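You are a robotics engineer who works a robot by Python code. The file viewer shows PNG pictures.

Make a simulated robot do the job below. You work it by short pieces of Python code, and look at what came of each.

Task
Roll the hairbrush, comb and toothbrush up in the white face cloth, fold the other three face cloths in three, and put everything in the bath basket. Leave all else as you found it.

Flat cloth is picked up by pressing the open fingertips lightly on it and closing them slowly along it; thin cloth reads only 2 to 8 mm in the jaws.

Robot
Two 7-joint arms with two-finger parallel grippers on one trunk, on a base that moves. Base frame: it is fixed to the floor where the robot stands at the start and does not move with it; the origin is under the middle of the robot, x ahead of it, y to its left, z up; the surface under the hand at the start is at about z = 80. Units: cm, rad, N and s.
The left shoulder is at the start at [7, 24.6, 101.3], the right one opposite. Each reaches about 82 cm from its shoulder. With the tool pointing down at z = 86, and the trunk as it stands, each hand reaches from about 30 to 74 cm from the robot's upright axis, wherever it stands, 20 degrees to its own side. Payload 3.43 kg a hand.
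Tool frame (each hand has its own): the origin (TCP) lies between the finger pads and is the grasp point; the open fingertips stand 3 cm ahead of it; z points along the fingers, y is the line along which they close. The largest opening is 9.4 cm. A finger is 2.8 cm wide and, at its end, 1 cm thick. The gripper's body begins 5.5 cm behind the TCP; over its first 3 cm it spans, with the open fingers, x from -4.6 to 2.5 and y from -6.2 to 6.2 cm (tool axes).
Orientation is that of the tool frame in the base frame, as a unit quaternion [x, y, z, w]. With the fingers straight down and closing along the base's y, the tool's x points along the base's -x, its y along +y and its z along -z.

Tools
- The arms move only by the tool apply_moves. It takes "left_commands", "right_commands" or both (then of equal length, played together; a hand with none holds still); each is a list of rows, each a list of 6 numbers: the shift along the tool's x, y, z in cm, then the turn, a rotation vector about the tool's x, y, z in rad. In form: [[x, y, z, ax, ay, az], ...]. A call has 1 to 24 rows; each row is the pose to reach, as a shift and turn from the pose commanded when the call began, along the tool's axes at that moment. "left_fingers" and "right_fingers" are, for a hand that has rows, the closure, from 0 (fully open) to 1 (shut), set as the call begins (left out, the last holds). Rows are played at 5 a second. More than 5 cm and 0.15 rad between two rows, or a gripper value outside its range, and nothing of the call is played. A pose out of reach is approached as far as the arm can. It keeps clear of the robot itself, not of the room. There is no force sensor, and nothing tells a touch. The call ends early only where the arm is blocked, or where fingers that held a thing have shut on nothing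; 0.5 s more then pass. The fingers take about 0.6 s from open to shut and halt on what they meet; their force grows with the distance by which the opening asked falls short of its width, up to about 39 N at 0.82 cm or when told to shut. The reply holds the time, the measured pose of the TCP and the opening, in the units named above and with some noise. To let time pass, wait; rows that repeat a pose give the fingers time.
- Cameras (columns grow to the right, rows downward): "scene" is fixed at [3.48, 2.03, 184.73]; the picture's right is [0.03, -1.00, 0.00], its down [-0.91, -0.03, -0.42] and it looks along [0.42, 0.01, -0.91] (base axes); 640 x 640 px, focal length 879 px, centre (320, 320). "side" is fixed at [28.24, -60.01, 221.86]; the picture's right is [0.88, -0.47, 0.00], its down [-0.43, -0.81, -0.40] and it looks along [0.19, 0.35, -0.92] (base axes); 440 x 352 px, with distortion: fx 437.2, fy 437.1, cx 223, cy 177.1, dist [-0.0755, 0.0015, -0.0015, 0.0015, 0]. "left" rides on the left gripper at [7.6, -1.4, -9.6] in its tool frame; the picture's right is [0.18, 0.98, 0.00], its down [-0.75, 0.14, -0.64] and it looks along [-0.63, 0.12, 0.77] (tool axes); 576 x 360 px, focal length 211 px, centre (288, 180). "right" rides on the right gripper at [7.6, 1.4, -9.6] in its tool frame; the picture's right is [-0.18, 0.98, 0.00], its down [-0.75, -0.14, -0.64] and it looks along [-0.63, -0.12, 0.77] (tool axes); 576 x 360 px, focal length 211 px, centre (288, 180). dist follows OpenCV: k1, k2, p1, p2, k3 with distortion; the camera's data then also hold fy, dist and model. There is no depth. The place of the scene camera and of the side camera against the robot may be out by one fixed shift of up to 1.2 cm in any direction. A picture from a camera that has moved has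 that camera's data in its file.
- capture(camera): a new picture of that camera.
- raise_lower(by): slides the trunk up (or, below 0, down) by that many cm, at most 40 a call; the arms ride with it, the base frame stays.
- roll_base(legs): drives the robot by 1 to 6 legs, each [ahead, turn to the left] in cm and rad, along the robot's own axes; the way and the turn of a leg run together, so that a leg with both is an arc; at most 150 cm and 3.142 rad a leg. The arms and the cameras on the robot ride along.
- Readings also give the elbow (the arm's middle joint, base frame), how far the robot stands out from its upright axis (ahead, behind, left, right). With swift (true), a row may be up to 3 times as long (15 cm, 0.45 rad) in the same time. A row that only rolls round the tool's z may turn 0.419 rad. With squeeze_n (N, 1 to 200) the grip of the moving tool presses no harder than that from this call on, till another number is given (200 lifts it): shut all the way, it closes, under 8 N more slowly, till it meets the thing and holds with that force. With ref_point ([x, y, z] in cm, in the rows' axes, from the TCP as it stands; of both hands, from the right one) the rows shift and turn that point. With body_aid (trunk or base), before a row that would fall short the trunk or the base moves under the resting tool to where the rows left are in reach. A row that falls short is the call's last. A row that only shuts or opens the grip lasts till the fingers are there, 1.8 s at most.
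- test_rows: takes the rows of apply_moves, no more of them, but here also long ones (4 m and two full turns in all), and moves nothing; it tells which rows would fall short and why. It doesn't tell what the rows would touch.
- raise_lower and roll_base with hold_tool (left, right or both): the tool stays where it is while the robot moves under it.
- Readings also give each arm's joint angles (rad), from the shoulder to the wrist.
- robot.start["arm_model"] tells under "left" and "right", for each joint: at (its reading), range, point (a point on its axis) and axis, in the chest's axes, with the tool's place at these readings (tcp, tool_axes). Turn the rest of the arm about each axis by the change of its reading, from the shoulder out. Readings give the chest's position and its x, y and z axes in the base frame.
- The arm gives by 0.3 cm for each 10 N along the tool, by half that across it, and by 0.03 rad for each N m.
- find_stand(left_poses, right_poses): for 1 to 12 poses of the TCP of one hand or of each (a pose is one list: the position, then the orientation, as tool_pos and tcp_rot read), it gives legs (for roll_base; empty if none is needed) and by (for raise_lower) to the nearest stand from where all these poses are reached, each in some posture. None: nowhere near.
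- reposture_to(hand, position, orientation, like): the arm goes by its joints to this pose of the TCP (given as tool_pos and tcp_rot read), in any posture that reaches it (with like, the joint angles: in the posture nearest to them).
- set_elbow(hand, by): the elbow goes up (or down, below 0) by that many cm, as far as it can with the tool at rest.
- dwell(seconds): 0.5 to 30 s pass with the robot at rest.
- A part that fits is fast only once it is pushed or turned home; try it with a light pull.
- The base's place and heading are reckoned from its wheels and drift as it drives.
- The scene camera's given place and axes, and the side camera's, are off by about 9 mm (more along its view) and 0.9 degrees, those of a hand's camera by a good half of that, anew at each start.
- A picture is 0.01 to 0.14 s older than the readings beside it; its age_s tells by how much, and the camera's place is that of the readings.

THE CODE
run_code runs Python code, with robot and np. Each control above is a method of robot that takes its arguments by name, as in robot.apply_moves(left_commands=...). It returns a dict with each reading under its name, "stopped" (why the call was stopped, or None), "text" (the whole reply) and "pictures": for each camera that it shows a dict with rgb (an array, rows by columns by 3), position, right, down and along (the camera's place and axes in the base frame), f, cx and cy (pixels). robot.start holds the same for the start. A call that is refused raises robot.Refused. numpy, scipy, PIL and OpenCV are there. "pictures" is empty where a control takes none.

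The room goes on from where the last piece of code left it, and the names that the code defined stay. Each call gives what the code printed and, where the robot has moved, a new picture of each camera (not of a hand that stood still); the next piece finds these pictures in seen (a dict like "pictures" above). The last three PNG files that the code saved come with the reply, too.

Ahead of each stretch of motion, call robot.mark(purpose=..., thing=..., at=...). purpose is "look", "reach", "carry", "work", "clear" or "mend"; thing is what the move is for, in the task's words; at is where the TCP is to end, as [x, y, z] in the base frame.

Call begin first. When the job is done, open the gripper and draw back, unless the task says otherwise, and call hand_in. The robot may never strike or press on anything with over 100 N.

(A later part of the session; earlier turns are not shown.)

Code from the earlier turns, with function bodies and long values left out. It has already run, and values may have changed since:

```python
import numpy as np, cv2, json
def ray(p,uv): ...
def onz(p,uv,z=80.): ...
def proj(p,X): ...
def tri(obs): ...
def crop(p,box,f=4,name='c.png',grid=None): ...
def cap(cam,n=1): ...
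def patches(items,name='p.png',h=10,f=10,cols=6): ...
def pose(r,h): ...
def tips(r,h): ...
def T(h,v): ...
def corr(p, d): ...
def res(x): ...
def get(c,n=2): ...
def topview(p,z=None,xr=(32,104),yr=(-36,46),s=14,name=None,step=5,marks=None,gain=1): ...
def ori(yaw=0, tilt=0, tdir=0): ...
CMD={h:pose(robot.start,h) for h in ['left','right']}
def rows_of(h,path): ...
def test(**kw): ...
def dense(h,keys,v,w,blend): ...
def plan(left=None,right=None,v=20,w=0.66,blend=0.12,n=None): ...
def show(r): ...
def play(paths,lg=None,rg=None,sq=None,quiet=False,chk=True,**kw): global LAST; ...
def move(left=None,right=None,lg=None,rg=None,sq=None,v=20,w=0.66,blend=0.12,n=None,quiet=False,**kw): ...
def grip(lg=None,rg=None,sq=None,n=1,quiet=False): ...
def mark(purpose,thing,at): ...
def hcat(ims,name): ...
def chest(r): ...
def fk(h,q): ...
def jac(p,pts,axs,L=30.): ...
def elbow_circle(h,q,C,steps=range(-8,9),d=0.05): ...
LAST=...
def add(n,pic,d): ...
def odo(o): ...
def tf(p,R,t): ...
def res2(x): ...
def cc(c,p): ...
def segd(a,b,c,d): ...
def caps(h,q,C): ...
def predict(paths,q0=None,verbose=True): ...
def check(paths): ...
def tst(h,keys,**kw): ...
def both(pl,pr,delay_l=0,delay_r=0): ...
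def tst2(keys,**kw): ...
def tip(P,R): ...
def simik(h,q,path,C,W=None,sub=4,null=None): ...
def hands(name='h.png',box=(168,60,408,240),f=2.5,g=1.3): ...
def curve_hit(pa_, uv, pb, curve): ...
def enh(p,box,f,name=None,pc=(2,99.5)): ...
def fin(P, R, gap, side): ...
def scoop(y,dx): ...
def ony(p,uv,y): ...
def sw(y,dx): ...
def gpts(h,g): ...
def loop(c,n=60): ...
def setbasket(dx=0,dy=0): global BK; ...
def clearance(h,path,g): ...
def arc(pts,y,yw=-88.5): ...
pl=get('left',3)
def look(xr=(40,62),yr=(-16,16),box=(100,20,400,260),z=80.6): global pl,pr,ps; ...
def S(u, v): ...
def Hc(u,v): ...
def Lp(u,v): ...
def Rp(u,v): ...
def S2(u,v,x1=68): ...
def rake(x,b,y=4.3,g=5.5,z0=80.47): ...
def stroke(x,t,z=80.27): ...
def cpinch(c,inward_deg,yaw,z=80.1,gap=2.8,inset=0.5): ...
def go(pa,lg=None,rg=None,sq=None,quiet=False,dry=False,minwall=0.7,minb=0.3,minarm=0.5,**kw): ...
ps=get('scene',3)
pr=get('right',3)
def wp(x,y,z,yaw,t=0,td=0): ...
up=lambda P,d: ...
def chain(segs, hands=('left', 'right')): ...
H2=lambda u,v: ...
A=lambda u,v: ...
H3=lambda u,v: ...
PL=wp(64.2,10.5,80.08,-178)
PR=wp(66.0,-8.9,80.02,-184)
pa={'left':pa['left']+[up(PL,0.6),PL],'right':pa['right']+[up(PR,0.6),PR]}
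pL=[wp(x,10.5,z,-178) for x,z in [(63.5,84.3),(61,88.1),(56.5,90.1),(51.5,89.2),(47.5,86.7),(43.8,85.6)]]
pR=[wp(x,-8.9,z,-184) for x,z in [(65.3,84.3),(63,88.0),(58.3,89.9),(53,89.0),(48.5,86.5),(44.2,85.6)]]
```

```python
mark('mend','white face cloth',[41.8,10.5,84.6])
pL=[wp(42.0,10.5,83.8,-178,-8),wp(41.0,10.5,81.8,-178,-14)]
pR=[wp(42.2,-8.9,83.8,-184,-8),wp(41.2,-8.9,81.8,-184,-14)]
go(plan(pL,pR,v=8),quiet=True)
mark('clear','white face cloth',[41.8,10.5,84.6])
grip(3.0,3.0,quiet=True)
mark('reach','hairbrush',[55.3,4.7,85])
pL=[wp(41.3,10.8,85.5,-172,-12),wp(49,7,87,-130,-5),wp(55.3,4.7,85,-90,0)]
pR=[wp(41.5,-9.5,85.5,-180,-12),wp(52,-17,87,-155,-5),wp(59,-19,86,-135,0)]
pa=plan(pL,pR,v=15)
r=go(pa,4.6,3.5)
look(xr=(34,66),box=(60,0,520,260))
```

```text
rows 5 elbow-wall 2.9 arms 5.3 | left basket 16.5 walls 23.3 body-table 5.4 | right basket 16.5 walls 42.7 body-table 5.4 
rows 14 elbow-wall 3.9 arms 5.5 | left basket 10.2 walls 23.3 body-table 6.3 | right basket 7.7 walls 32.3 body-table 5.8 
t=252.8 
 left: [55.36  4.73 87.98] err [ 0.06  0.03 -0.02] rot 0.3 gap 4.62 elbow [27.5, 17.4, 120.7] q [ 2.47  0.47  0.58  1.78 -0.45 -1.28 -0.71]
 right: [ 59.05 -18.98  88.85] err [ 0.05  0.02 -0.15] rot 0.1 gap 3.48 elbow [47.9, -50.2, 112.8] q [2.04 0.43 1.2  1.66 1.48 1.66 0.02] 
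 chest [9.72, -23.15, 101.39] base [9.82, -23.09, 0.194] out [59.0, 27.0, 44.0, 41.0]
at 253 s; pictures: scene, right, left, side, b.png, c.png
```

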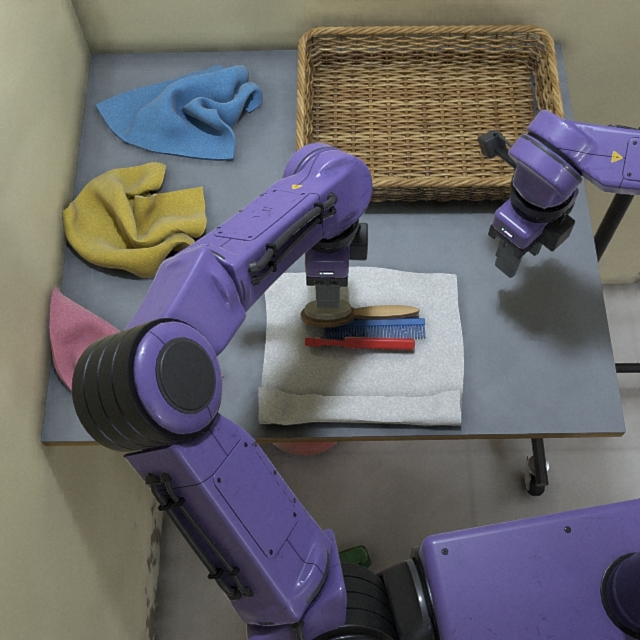

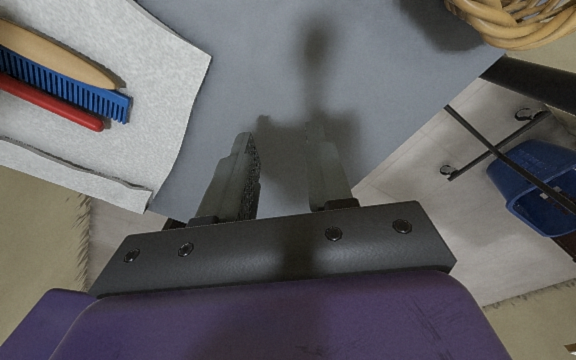

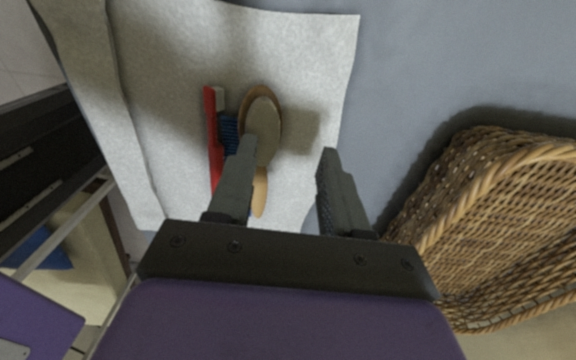

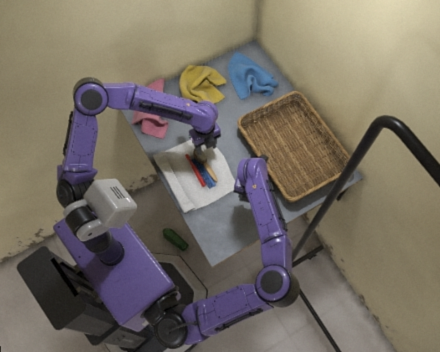

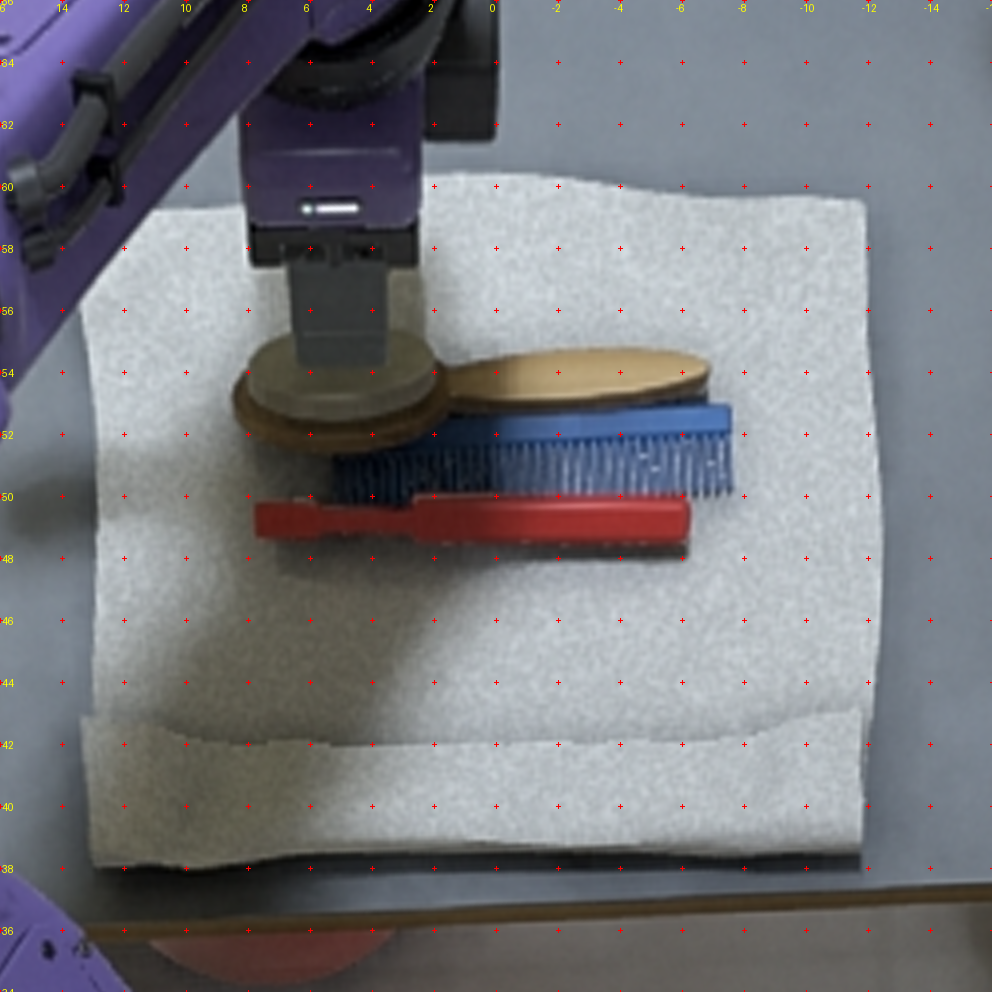

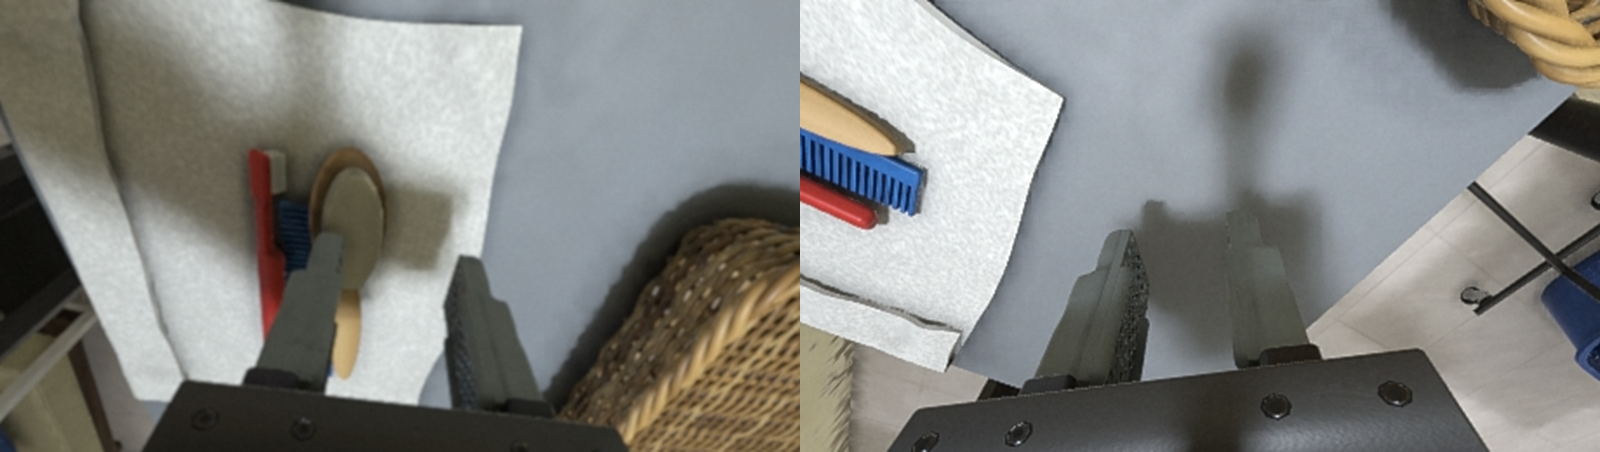

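```python
show(LAST)
look((34,66))
```

```text
t=252.8 
 left: [55.36  4.73 87.98] err [ 0.06  0.03 -0.02] rot 0.3 gap 4.62 elbow [27.5, 17.4, 120.7] q [ 2.47  0.47  0.58  1.78 -0.45 -1.28 -0.71]
 right: [ 59.05 -18.98  88.85] err [ 0.05  0.02 -0.15] rot 0.1 gap 3.48 elbow [47.9, -50.2, 112.8] q [2.04 0.43 1.2  1.66 1.48 1.66 0.02] 
 chest [9.72, -23.15, 101.39] base [9.82, -23.09, 0.194] out [59.0, 27.0, 44.0, 41.0]
at 253 s; pictures: b.png, c.png
```

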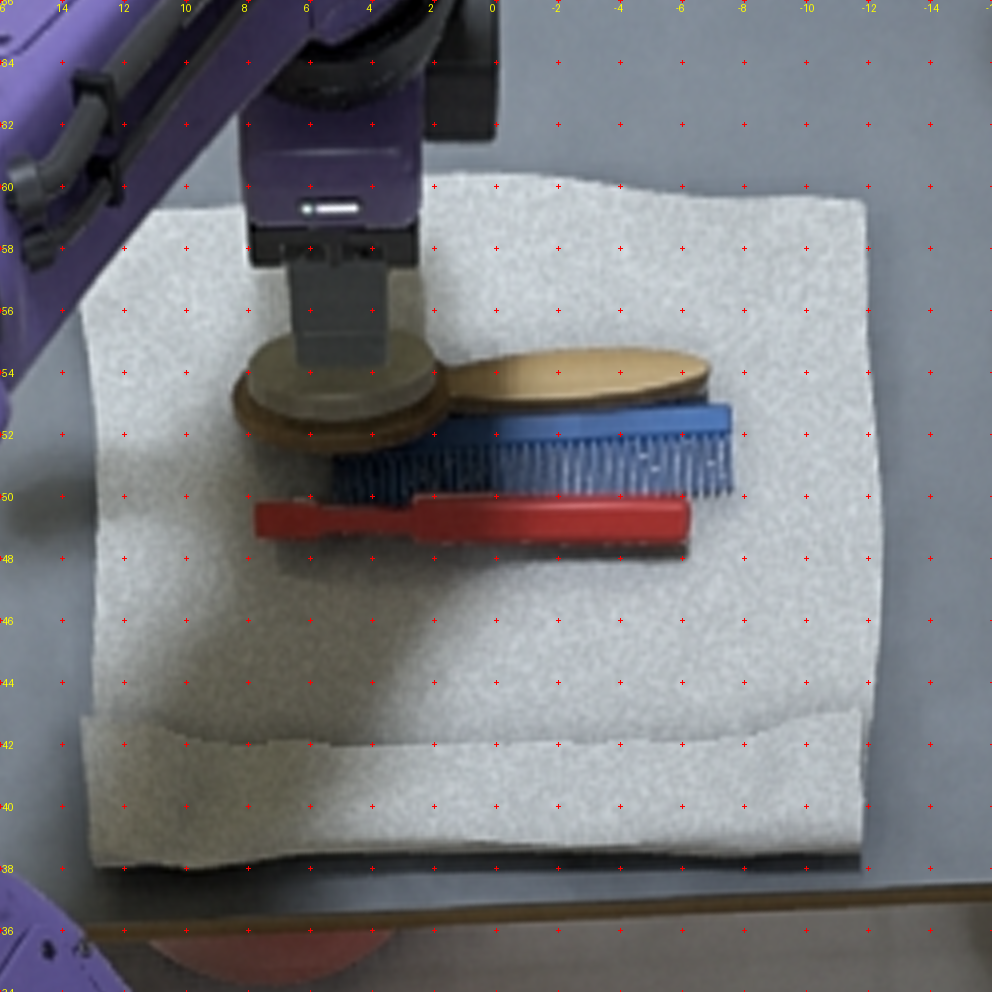

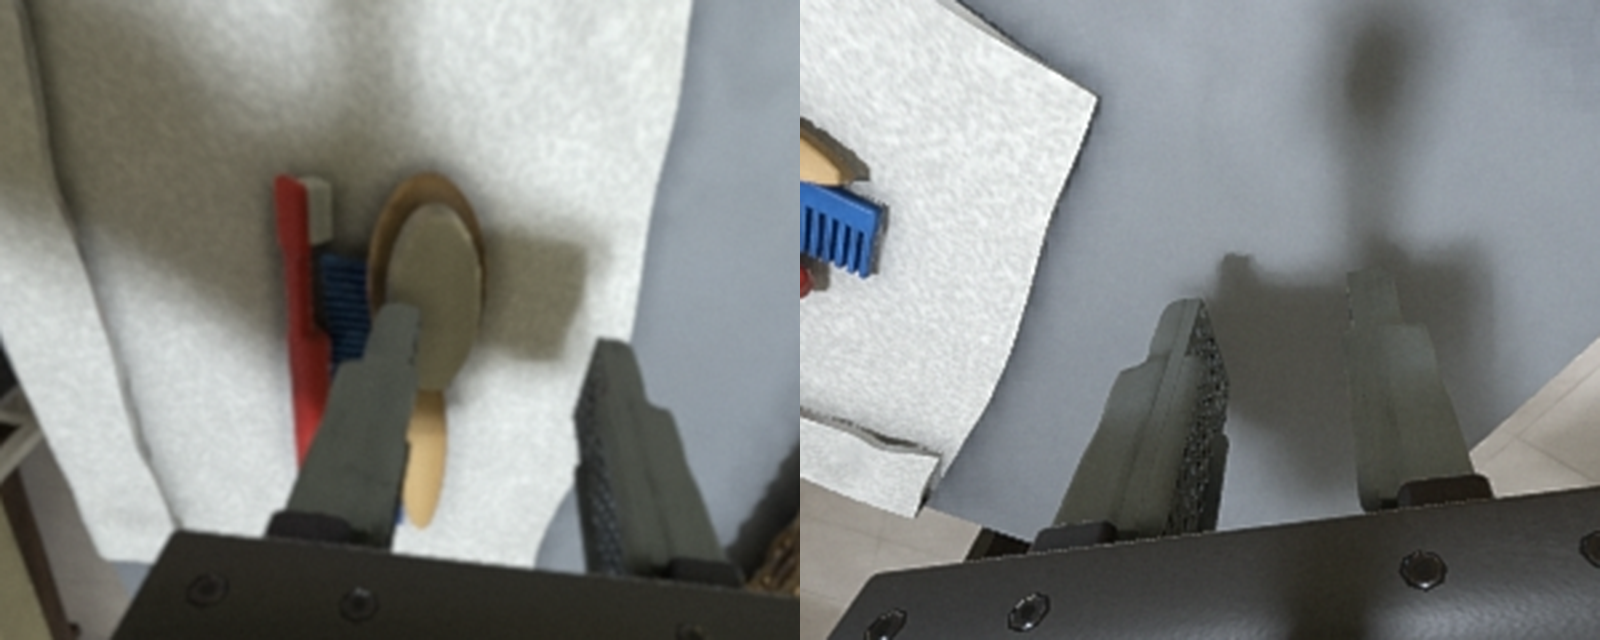

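```python
# bristle-top ends: scene top-view px and left crop px
def C2(u,v,box=(100,20,400,260),W=800,H=640): return (box[0]+u*(box[2]-box[0])/W, box[1]+v*(box[3]-box[1])/H)
for z in (82.5,82.9,83.3):
    print(z, onz(pl,C2(437,202),z).round(2), onz(pl,C2(432,392),z).round(2), onz(pl,C2(478,290),z).round(2),'| scene', onz(ps,S2(248,372,66),z).round(2), onz(ps,S2(437,368,66),z).round(2), onz(ps,S2(345,408,66),z).round(2))
print(CMD)
```

```text
82.5 [53.05  8.22 82.5 ] [53.54  1.89 82.5 ] [54.52  5.88 82.5 ] | scene [53.07  7.9  82.5 ] [53.2   1.91 82.5 ] [51.93  4.82 82.5 ]
82.9 [53.07  8.36 82.9 ] [53.55  2.19 82.9 ] [54.5   6.08 82.9 ] | scene [52.87  7.87 82.9 ] [53.    1.91 82.9 ] [51.74  4.81 82.9 ]
83.3 [53.1   8.49 83.3 ] [53.56  2.49 83.3 ] [54.49  6.28 83.3 ] | scene [52.68  7.85 83.3 ] [52.8   1.91 83.3 ] [51.55  4.8  83.3 ]
{'left': (array([55.3,  4.7, 88. ]), Rotation.from_matrix(array([[-0.,  1.,  0.],
                            [ 1.,  0.,  0.],
                            [ 0.,  0., -1.]]))), 'right': (array([ 59., -19.,  89.]), Rotation.from_matrix(array([[ 0.71,  0.71, -0.  ],
                            [ 0.71, -0.71, -0.  ],
                            [-0.  , -0.  , -1.  ]])))}
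at 253 s; pictures: none, as the robot has not moved
```

```python
mark('reach','hairbrush',[53.15,4.9,84.9])
go(plan(left=[wp(53.15,4.9,84.0,-89),wp(53.15,4.9,81.95,-89)],v=10))
grip(lg=0,sq=10)
look((42,62))
```

```text
rows 4 elbow-wall 14.2 arms 12.5 | left basket 10.7 walls 24.9 body-table 6.0 
t=254.0 
 left: [53.18  4.92 84.93] err [ 0.03  0.02 -0.02] rot 0.4 gap 4.62 elbow [27.0, 18.5, 120.2] q [ 2.47  0.51  0.54  1.89 -0.55 -1.18 -0.68]
 right: [ 59.04 -18.99  88.9 ] err [ 0.04  0.01 -0.1 ] rot 0.1 gap 3.48 elbow [47.9, -50.3, 112.9] q [2.04 0.43 1.2  1.66 1.48 1.66 0.02] 
 chest [9.72, -23.16, 101.46] base [9.82, -23.08, 0.194] out [59.0, 27.0, 45.0, 41.0] 
t=255.7 
 left: [53.19  4.92 84.95] err [0.04 0.02 0.  ] rot 0.2 gap 2.77 elbow [27.1, 18.4, 120.3] q [ 2.47  0.5   0.54  1.89 -0.55 -1.18 -0.68]
 right: [ 59.04 -18.98  88.89] err [ 0.04  0.02 -0.11] rot 0.1 gap 3.48 elbow [47.9, -50.2, 112.9] q [2.04 0.43 1.2  1.66 1.48 1.66 0.02] 
 chest [9.73, -23.16, 101.46] base [9.82, -23.08, 0.194] out [59.0, 27.0, 45.0, 41.0]
at 256 s; pictures: scene, left, side, b.png, c.png
```

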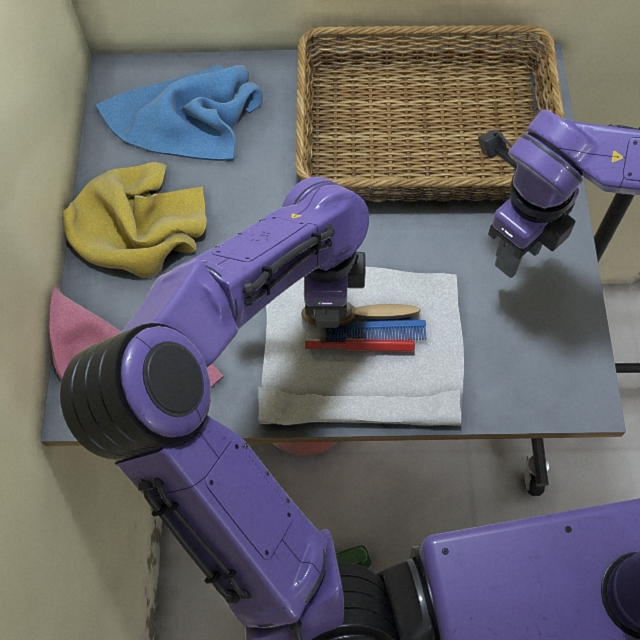

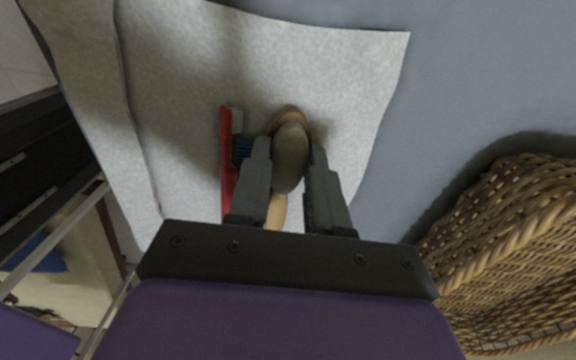

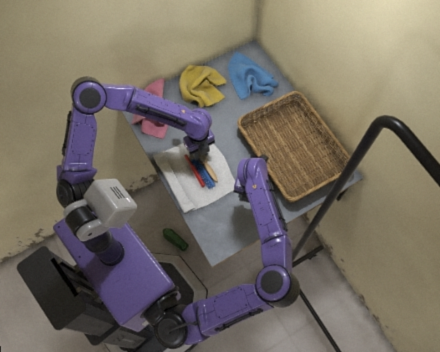

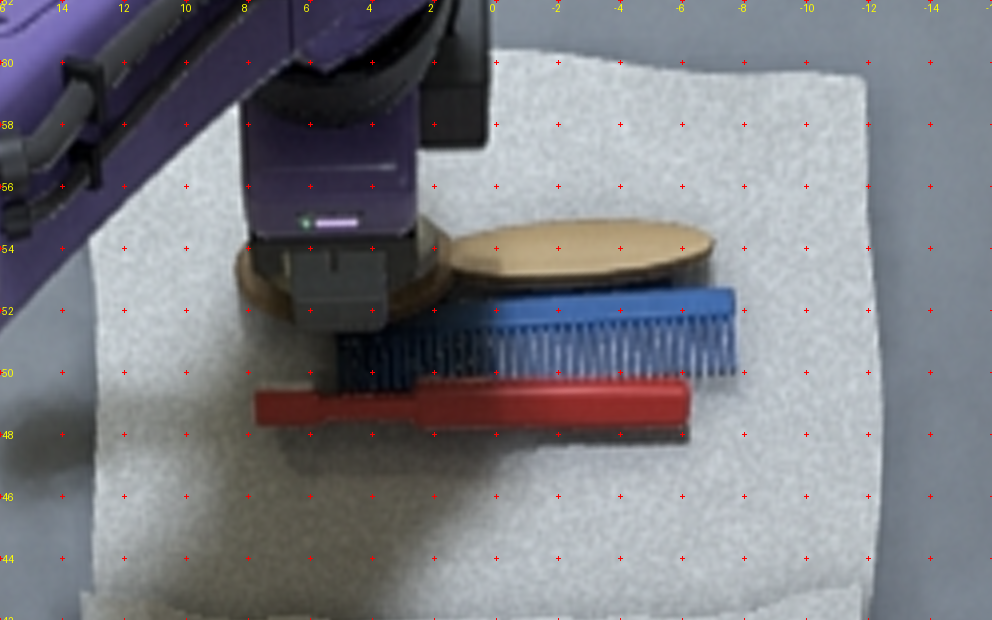

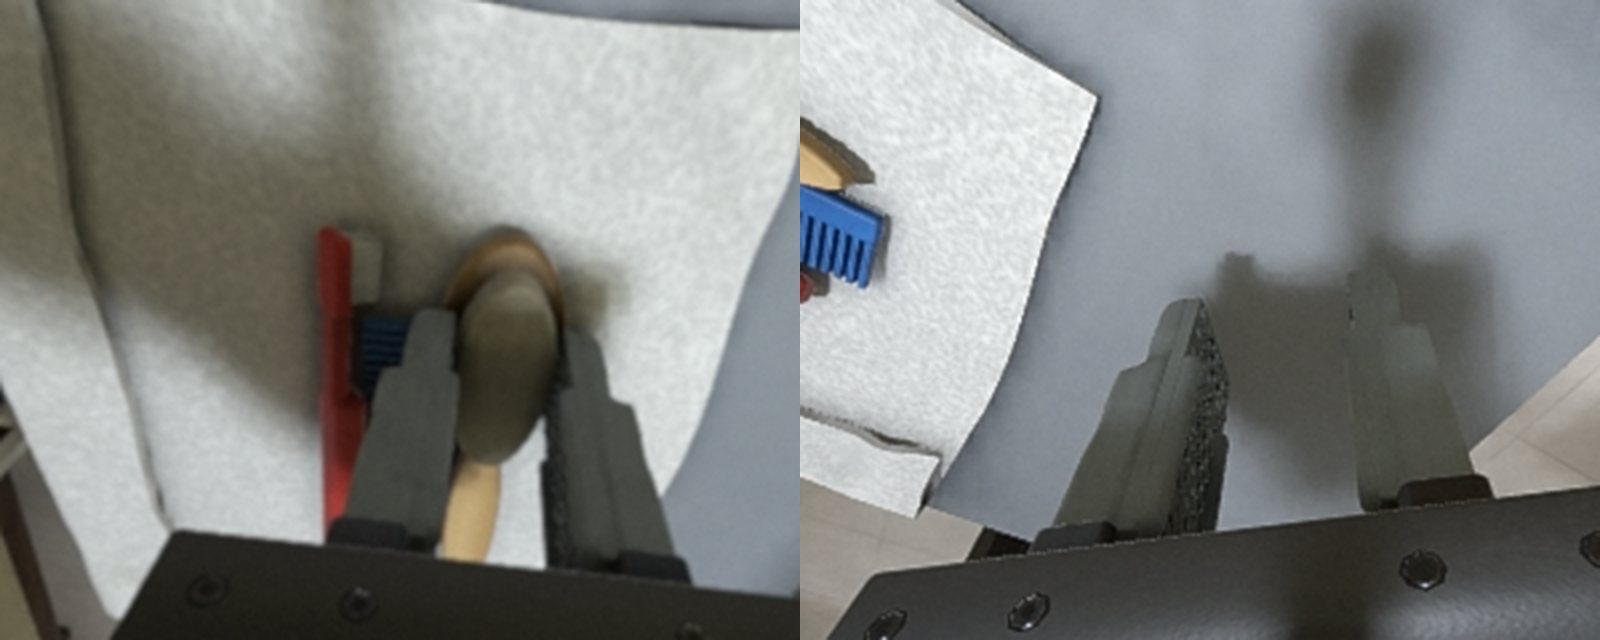

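```python
mark('carry','hairbrush',[51.1,4.4,85.4])
go(plan(left=[wp(53.1,4.9,83.1,-89),wp(51.1,4.4,83.1,-90),wp(51.1,4.4,82.45,-90)],v=5))
look((42,62))
```

```text
rows 6 elbow-wall 13.6 arms 12.8 | left basket 11.8 walls 25.0 body-table 6.3 
t=257.3 
 left: [51.11  4.45 85.46] err [0.01 0.05 0.01] rot 0.4 gap 2.77 elbow [25.6, 18.7, 121.1] q [ 2.53  0.53  0.52  1.98 -0.56 -1.16 -0.66]
 right: [ 59.04 -18.97  88.89] err [ 0.04  0.03 -0.11] rot 0.1 gap 3.48 elbow [47.9, -50.2, 112.9] q [2.04 0.43 1.2  1.66 1.48 1.66 0.02] 
 chest [9.73, -23.15, 101.47] base [9.82, -23.08, 0.194] out [59.0, 27.0, 46.0, 41.0]
at 257 s; pictures: scene, left, side, b.png, c.png
```

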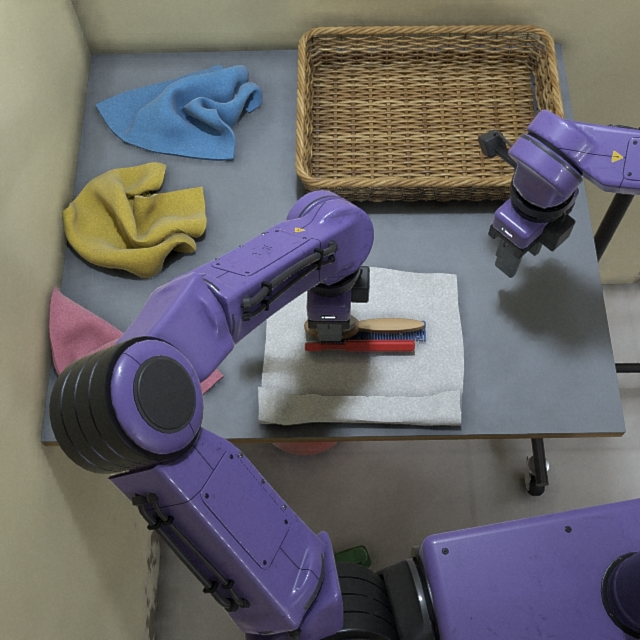

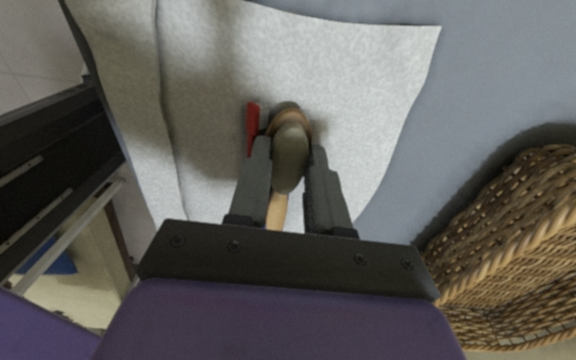

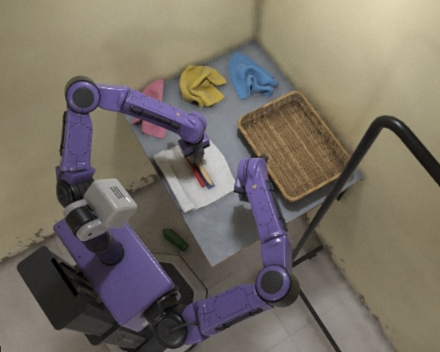

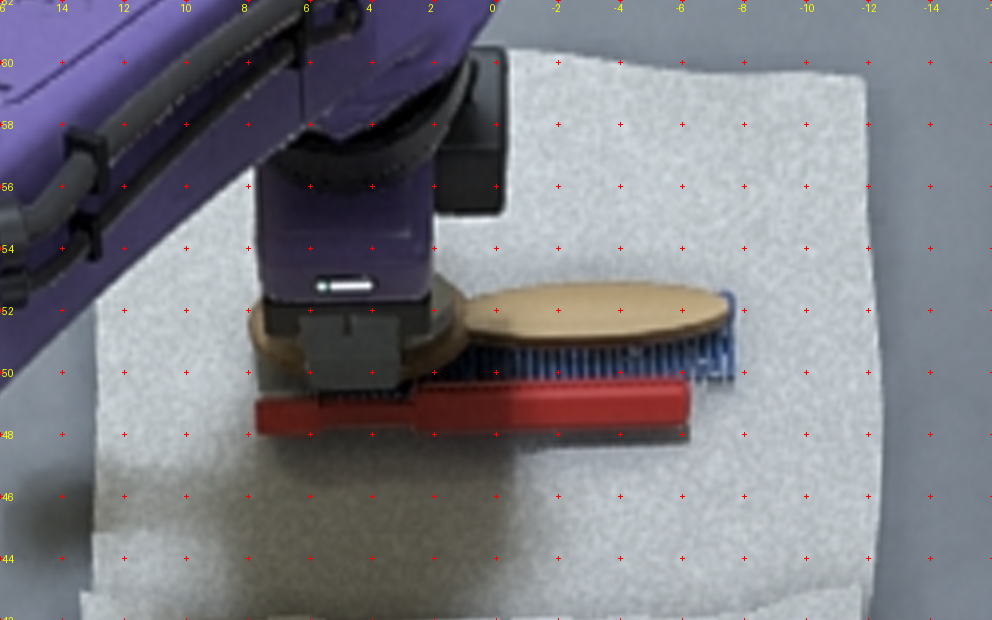

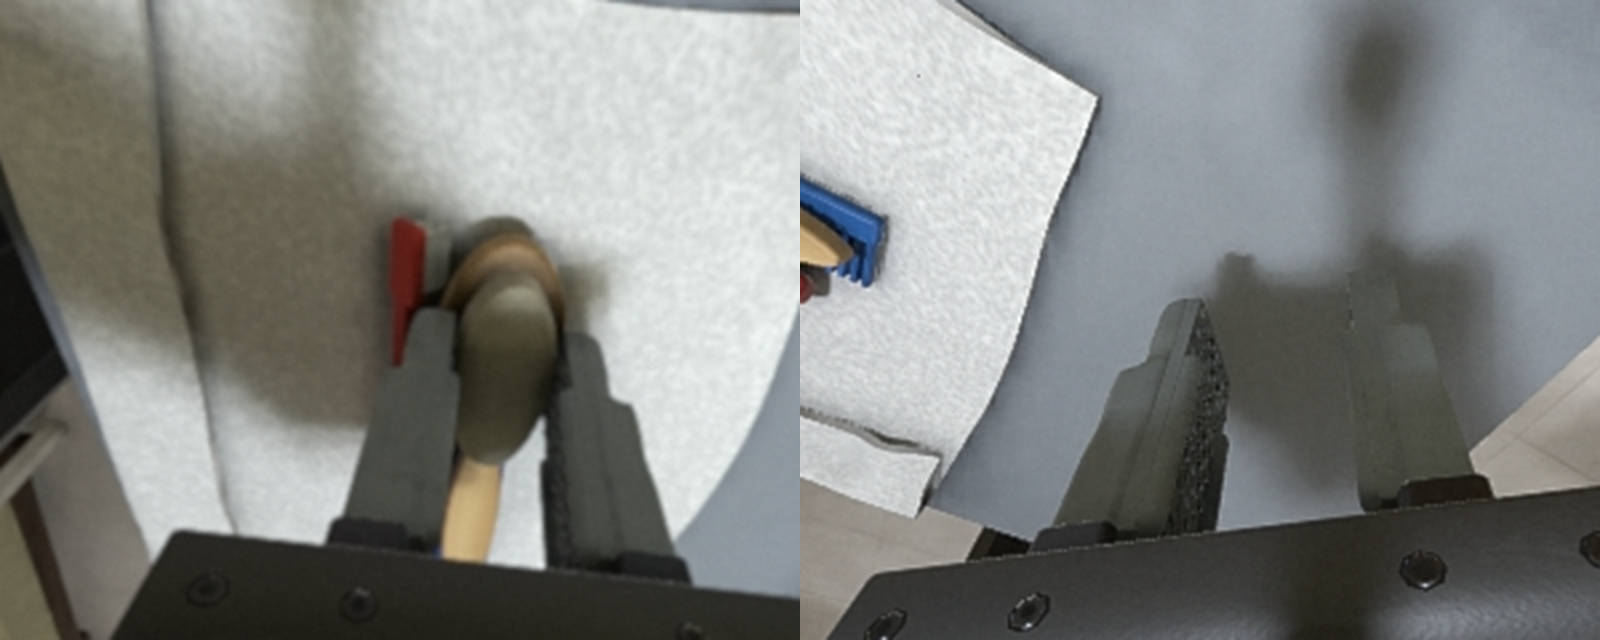

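```python
mark('clear','hairbrush',[51.1,4.4,88])
go(plan(left=[wp(51.1,4.4,82.45,-90)],n=1),lg=4.0,quiet=True)
go(plan(left=[wp(51.0,4.5,84.6,-90)],v=12),quiet=True)
L1,R1=stroke(42.7,7,82.6)
pa=plan(left=[wp(48,7.5,85.0,-89,3,180)]+L1,right=[wp(48,-13,85.0,-100,3,180)]+R1,v=18)
mark('reach','white face cloth',[42.7,11,83.3])
go(pa,lg=1.0,rg=1.0)
look((34,62))
L2,R2=stroke(40.1,3)
go(chain([lambda:plan(*stroke(42.7,7)),lambda:plan(L2,R2)]),dry=True);
```

```text
rows 1 elbow-wall 13.7 arms 12.8 | left basket 13.7 walls 25.3 body-table 6.5 
rows 3 elbow-wall 13.6 arms 12.9 | left basket 13.9 walls 25.2 body-table 7.1 
rows 9 elbow-wall 9.0 arms 5.6 | left basket 14.9 walls 18.5 body-table 6.4 | right basket 8.3 walls 33.0 body-table 6.4 
t=261.0 
 left: [43.03 11.04 85.58] err [-0.04  0.04  0.  ] rot 0.2 gap 0.96 elbow [18.5, 23.2, 120.5] q [ 2.76  0.75  0.3   2.16 -0.55 -1.33 -0.69]
 right: [ 43.11 -10.12  85.54] err [ 0.04  0.08 -0.04] rot 0.2 gap 0.96 elbow [48.7, -42.8, 111.2] q [ 1.94  0.18  1.34  1.81  1.55  1.57 -0.34] 
 chest [9.7, -23.13, 101.42] base [9.82, -23.08, 0.194] out [48.0, 27.0, 52.0, 33.0] 
rows 6 elbow-wall 7.5 arms 5.6 | left basket 20.2 walls 18.4 body-table 4.0 | right basket 20.5 walls 39.6 body-table 4.0
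at 261 s; pictures: scene, right, left, side, b.png, c.png
```

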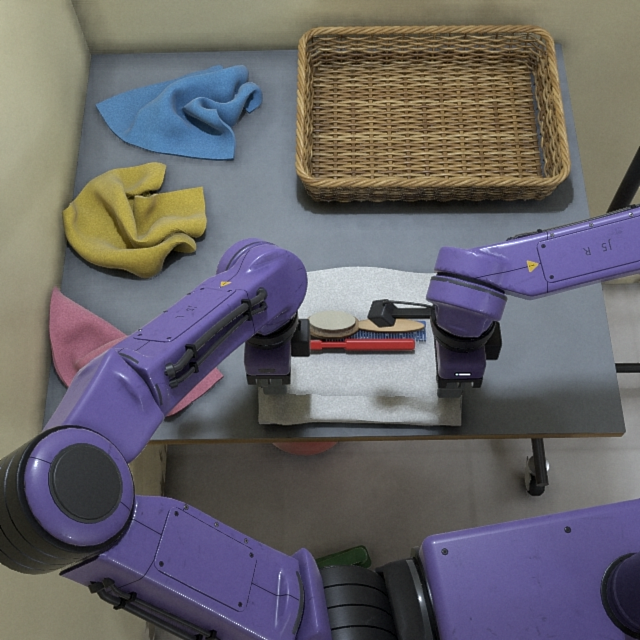

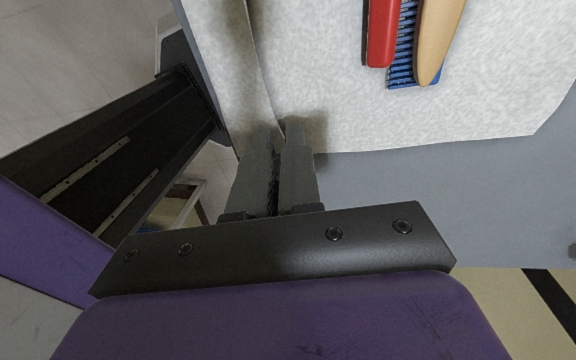

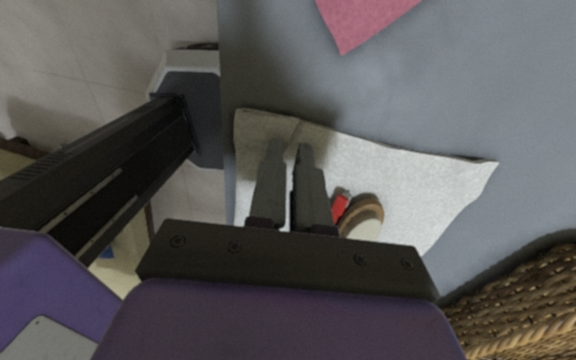

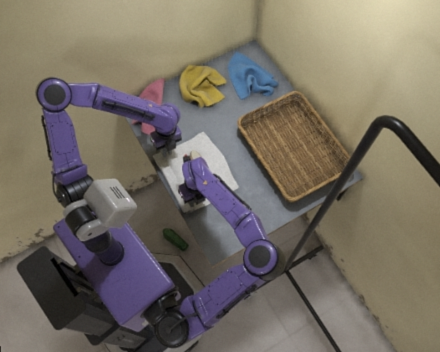

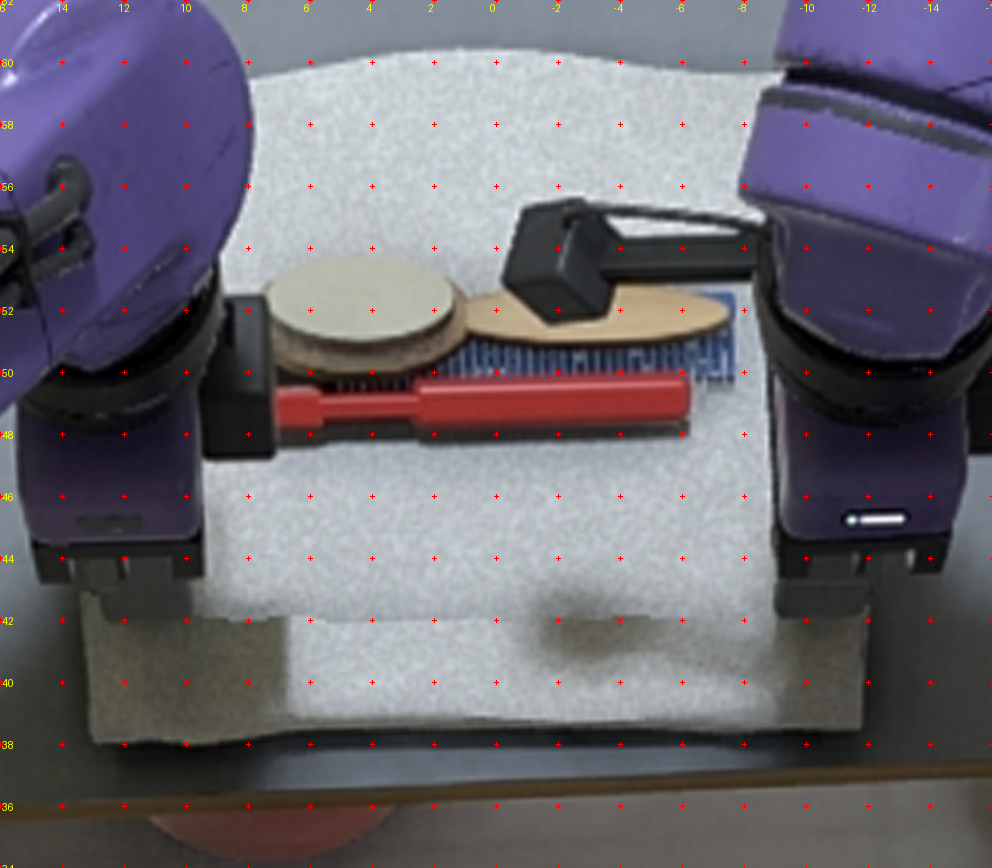

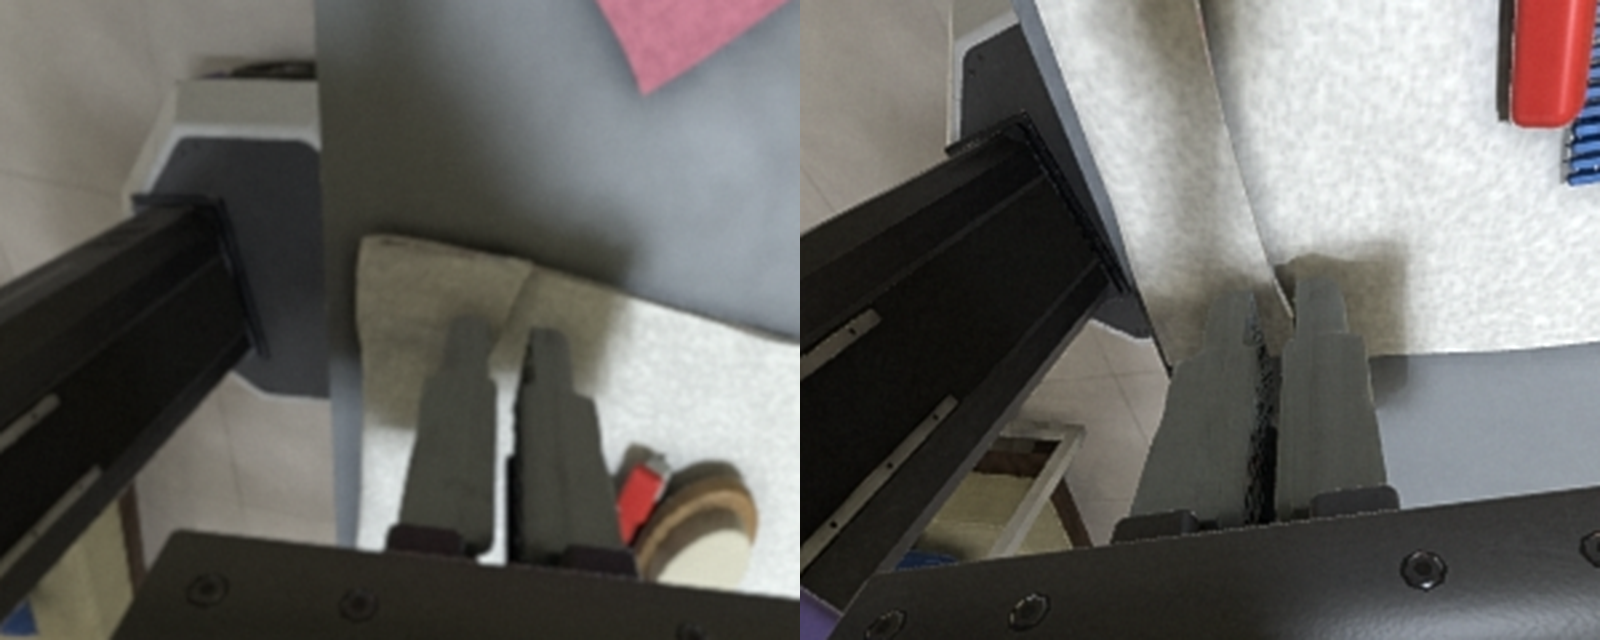

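```python
for z in (80.7,81.0,81.3):
    print(z,'L',[onz(pl,C2(*u),z).round(2)[:2].tolist() for u in ((532,262),(515,310),(495,365))],'R',[onz(pr,C2(*u),z).round(2)[:2].tolist() for u in ((425,110),(470,260),(490,315))])
```

```text
80.7 L [[42.82, 13.54], [42.68, 11.99], [42.49, 9.95]] R [[42.07, -5.12], [42.44, -8.82], [42.72, -10.54]]
81.0 L [[42.81, 13.66], [42.68, 12.15], [42.49, 10.15]] R [[42.15, -5.06], [42.52, -8.69], [42.79, -10.37]]
81.3 L [[42.81, 13.79], [42.68, 12.3], [42.49, 10.35]] R [[42.24, -5.01], [42.59, -8.56], [42.86, -10.21]]
at 261 s; pictures: none, as the robot has not moved
```

```python
mark('work','white face cloth',[40.2,11,83.3])
def st2(x,t,z=80.27,dr=0.15):
    return [tip([x,11.0,z],ori(-88.5,t,180))],[tip([x+dr,-10.2,z-0.04],ori(-88.5,t,180))]
go(plan(*st2(42.7,7),v=8),quiet=True)
for x,t,g in ((41.8,4.5,2.8),(40.9,3.4,4.6),(40.1,2.7,6.2)):
    go(plan(*st2(x,t),n=1),lg=g,rg=g,quiet=True)
show(LAST)
look((32,62))
```

```text
rows 4 elbow-wall 8.7 arms 5.6 | left basket 20.2 walls 18.5 body-table 4.0 | right basket 20.4 walls 39.7 body-table 4.0 
rows 1 elbow-wall 7.9 arms 5.6 | left basket 21.4 walls 18.4 body-table 4.1 | right basket 21.7 walls 39.7 body-table 4.0 
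rows 1 elbow-wall 7.6 arms 5.6 | left basket 22.5 walls 18.4 body-table 4.1 | right basket 22.7 walls 39.6 body-table 4.0 
rows 1 elbow-wall 7.3 arms 5.6 | left basket 23.4 walls 18.4 body-table 4.1 | right basket 23.6 walls 39.6 body-table 4.1 
t=265.0 
 left: [40.34 10.96 83.53] err [ 0.1  -0.04  0.26] rot 0.4 gap 6.22 elbow [15.9, 24.6, 119.9] q [ 2.85  0.83  0.18  2.32 -0.75 -1.2  -0.64]
 right: [ 40.48 -10.19  83.41] err [0.09 0.01 0.18] rot 0.1 gap 6.22 elbow [48.6, -41.7, 111.2] q [ 1.94  0.14  1.32  1.91  1.47  1.5  -0.16] 
 chest [9.69, -23.2, 101.5] base [9.82, -23.08, 0.194] out [44.0, 27.0, 54.0, 32.0]
at 265 s; pictures: scene, right, left, side, b.png, c.png
```

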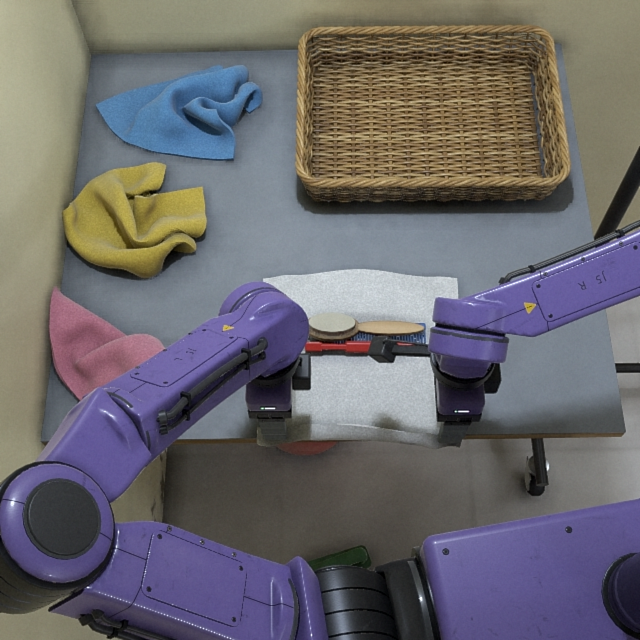

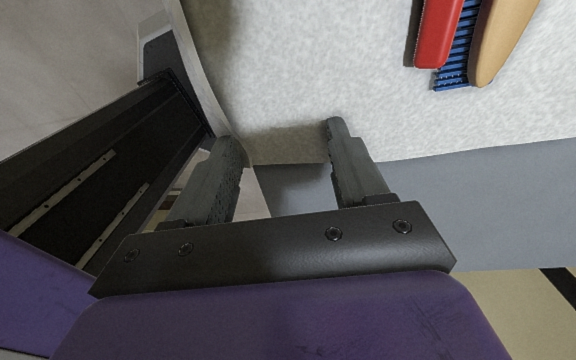

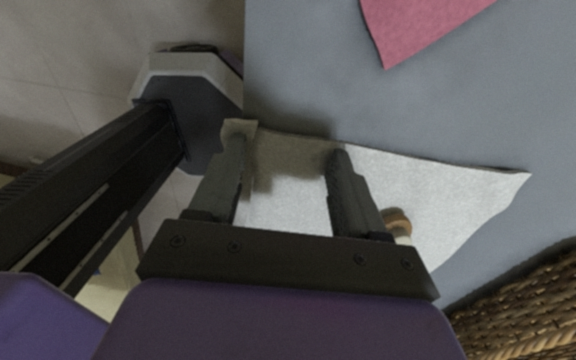

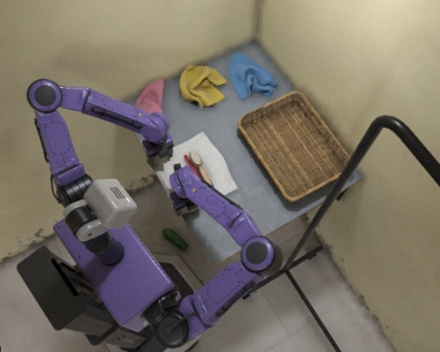

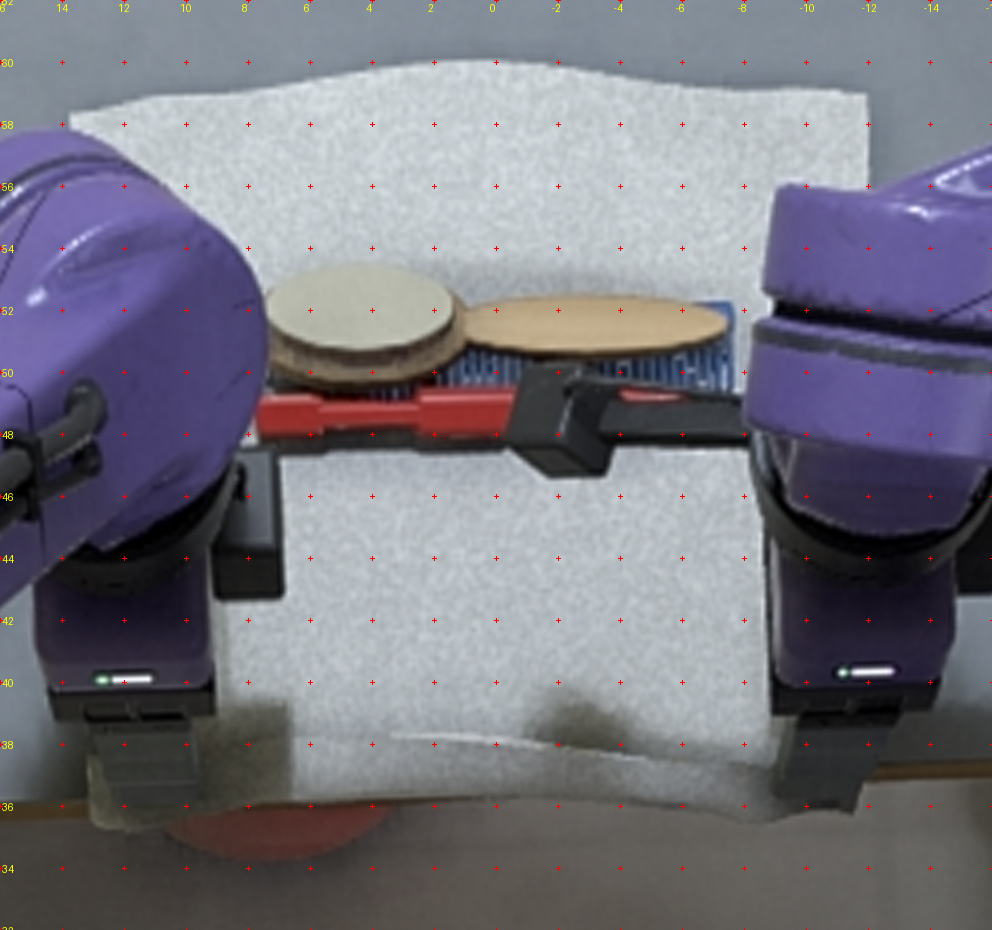

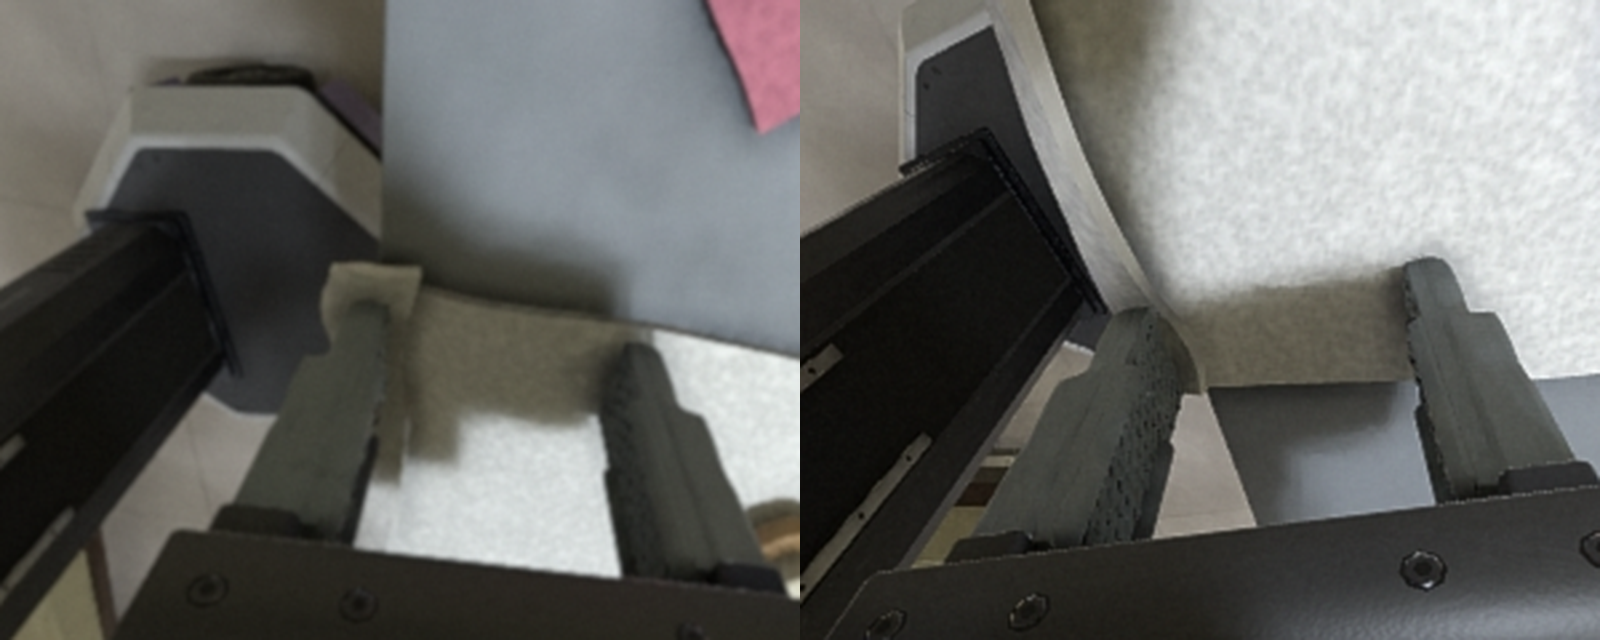

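```python
mark('clear','white face cloth',[40,11,87])
go(plan(left=[wp(39.6,11,81.0,-88.5,2.7,180),wp(40.2,11.5,84.5,-86,2,180)],right=[wp(39.75,-10.2,81.0,-88.5,2.7,180),wp(40.3,-10.8,84.5,-91,2,180)],v=14),quiet=True)
cL=np.array([58.3,13.7]);cR=np.array([59.0,-11.9])
PL=cpinch(cL,-135,-45,80.08,3.5,0.85);PR=cpinch(cR,135,-135,80.02,3.5,0.85)
mark('reach','white face cloth',PL[0].round(1).tolist())
go(plan(left=[wp(51,12.5,85.5,-60),up(PL,2.6)],right=[wp(51,-11.5,85.5,-120),up(PR,2.6)],v=20),lg=3.5,rg=3.5)
look((32,64))
```

```text
rows 4 elbow-wall 5.3 arms 5.7 | left basket 23.6 walls 17.9 body-table 4.7 | right basket 23.9 walls 39.7 body-table 4.6 
rows 8 elbow-wall 5.9 arms 7.0 | left basket 8.2 walls 17.9 body-table 6.7 | right basket 8.5 walls 33.8 body-table 6.7 
t=269.3 
 left: [56.5  11.83 85.73] err [ 0.04 -0.03  0.05] rot 0.1 gap 3.55 elbow [27.29, 18.5, 120.0] q [ 2.46  0.5   0.41  1.7  -0.42 -1.22 -0.15]
 right: [ 57.26 -10.03  85.5 ] err [ 0.1   0.03 -0.12] rot 0.5 gap 3.51 elbow [48.8, -41.9, 110.6] q [1.92 0.15 1.24 1.44 1.48 1.62 0.12] 
 chest [9.7, -23.15, 101.49] base [9.82, -23.08, 0.194] out [59.0, 27.0, 45.0, 33.0]
at 269 s; pictures: scene, right, left, side, b.png, c.png
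```

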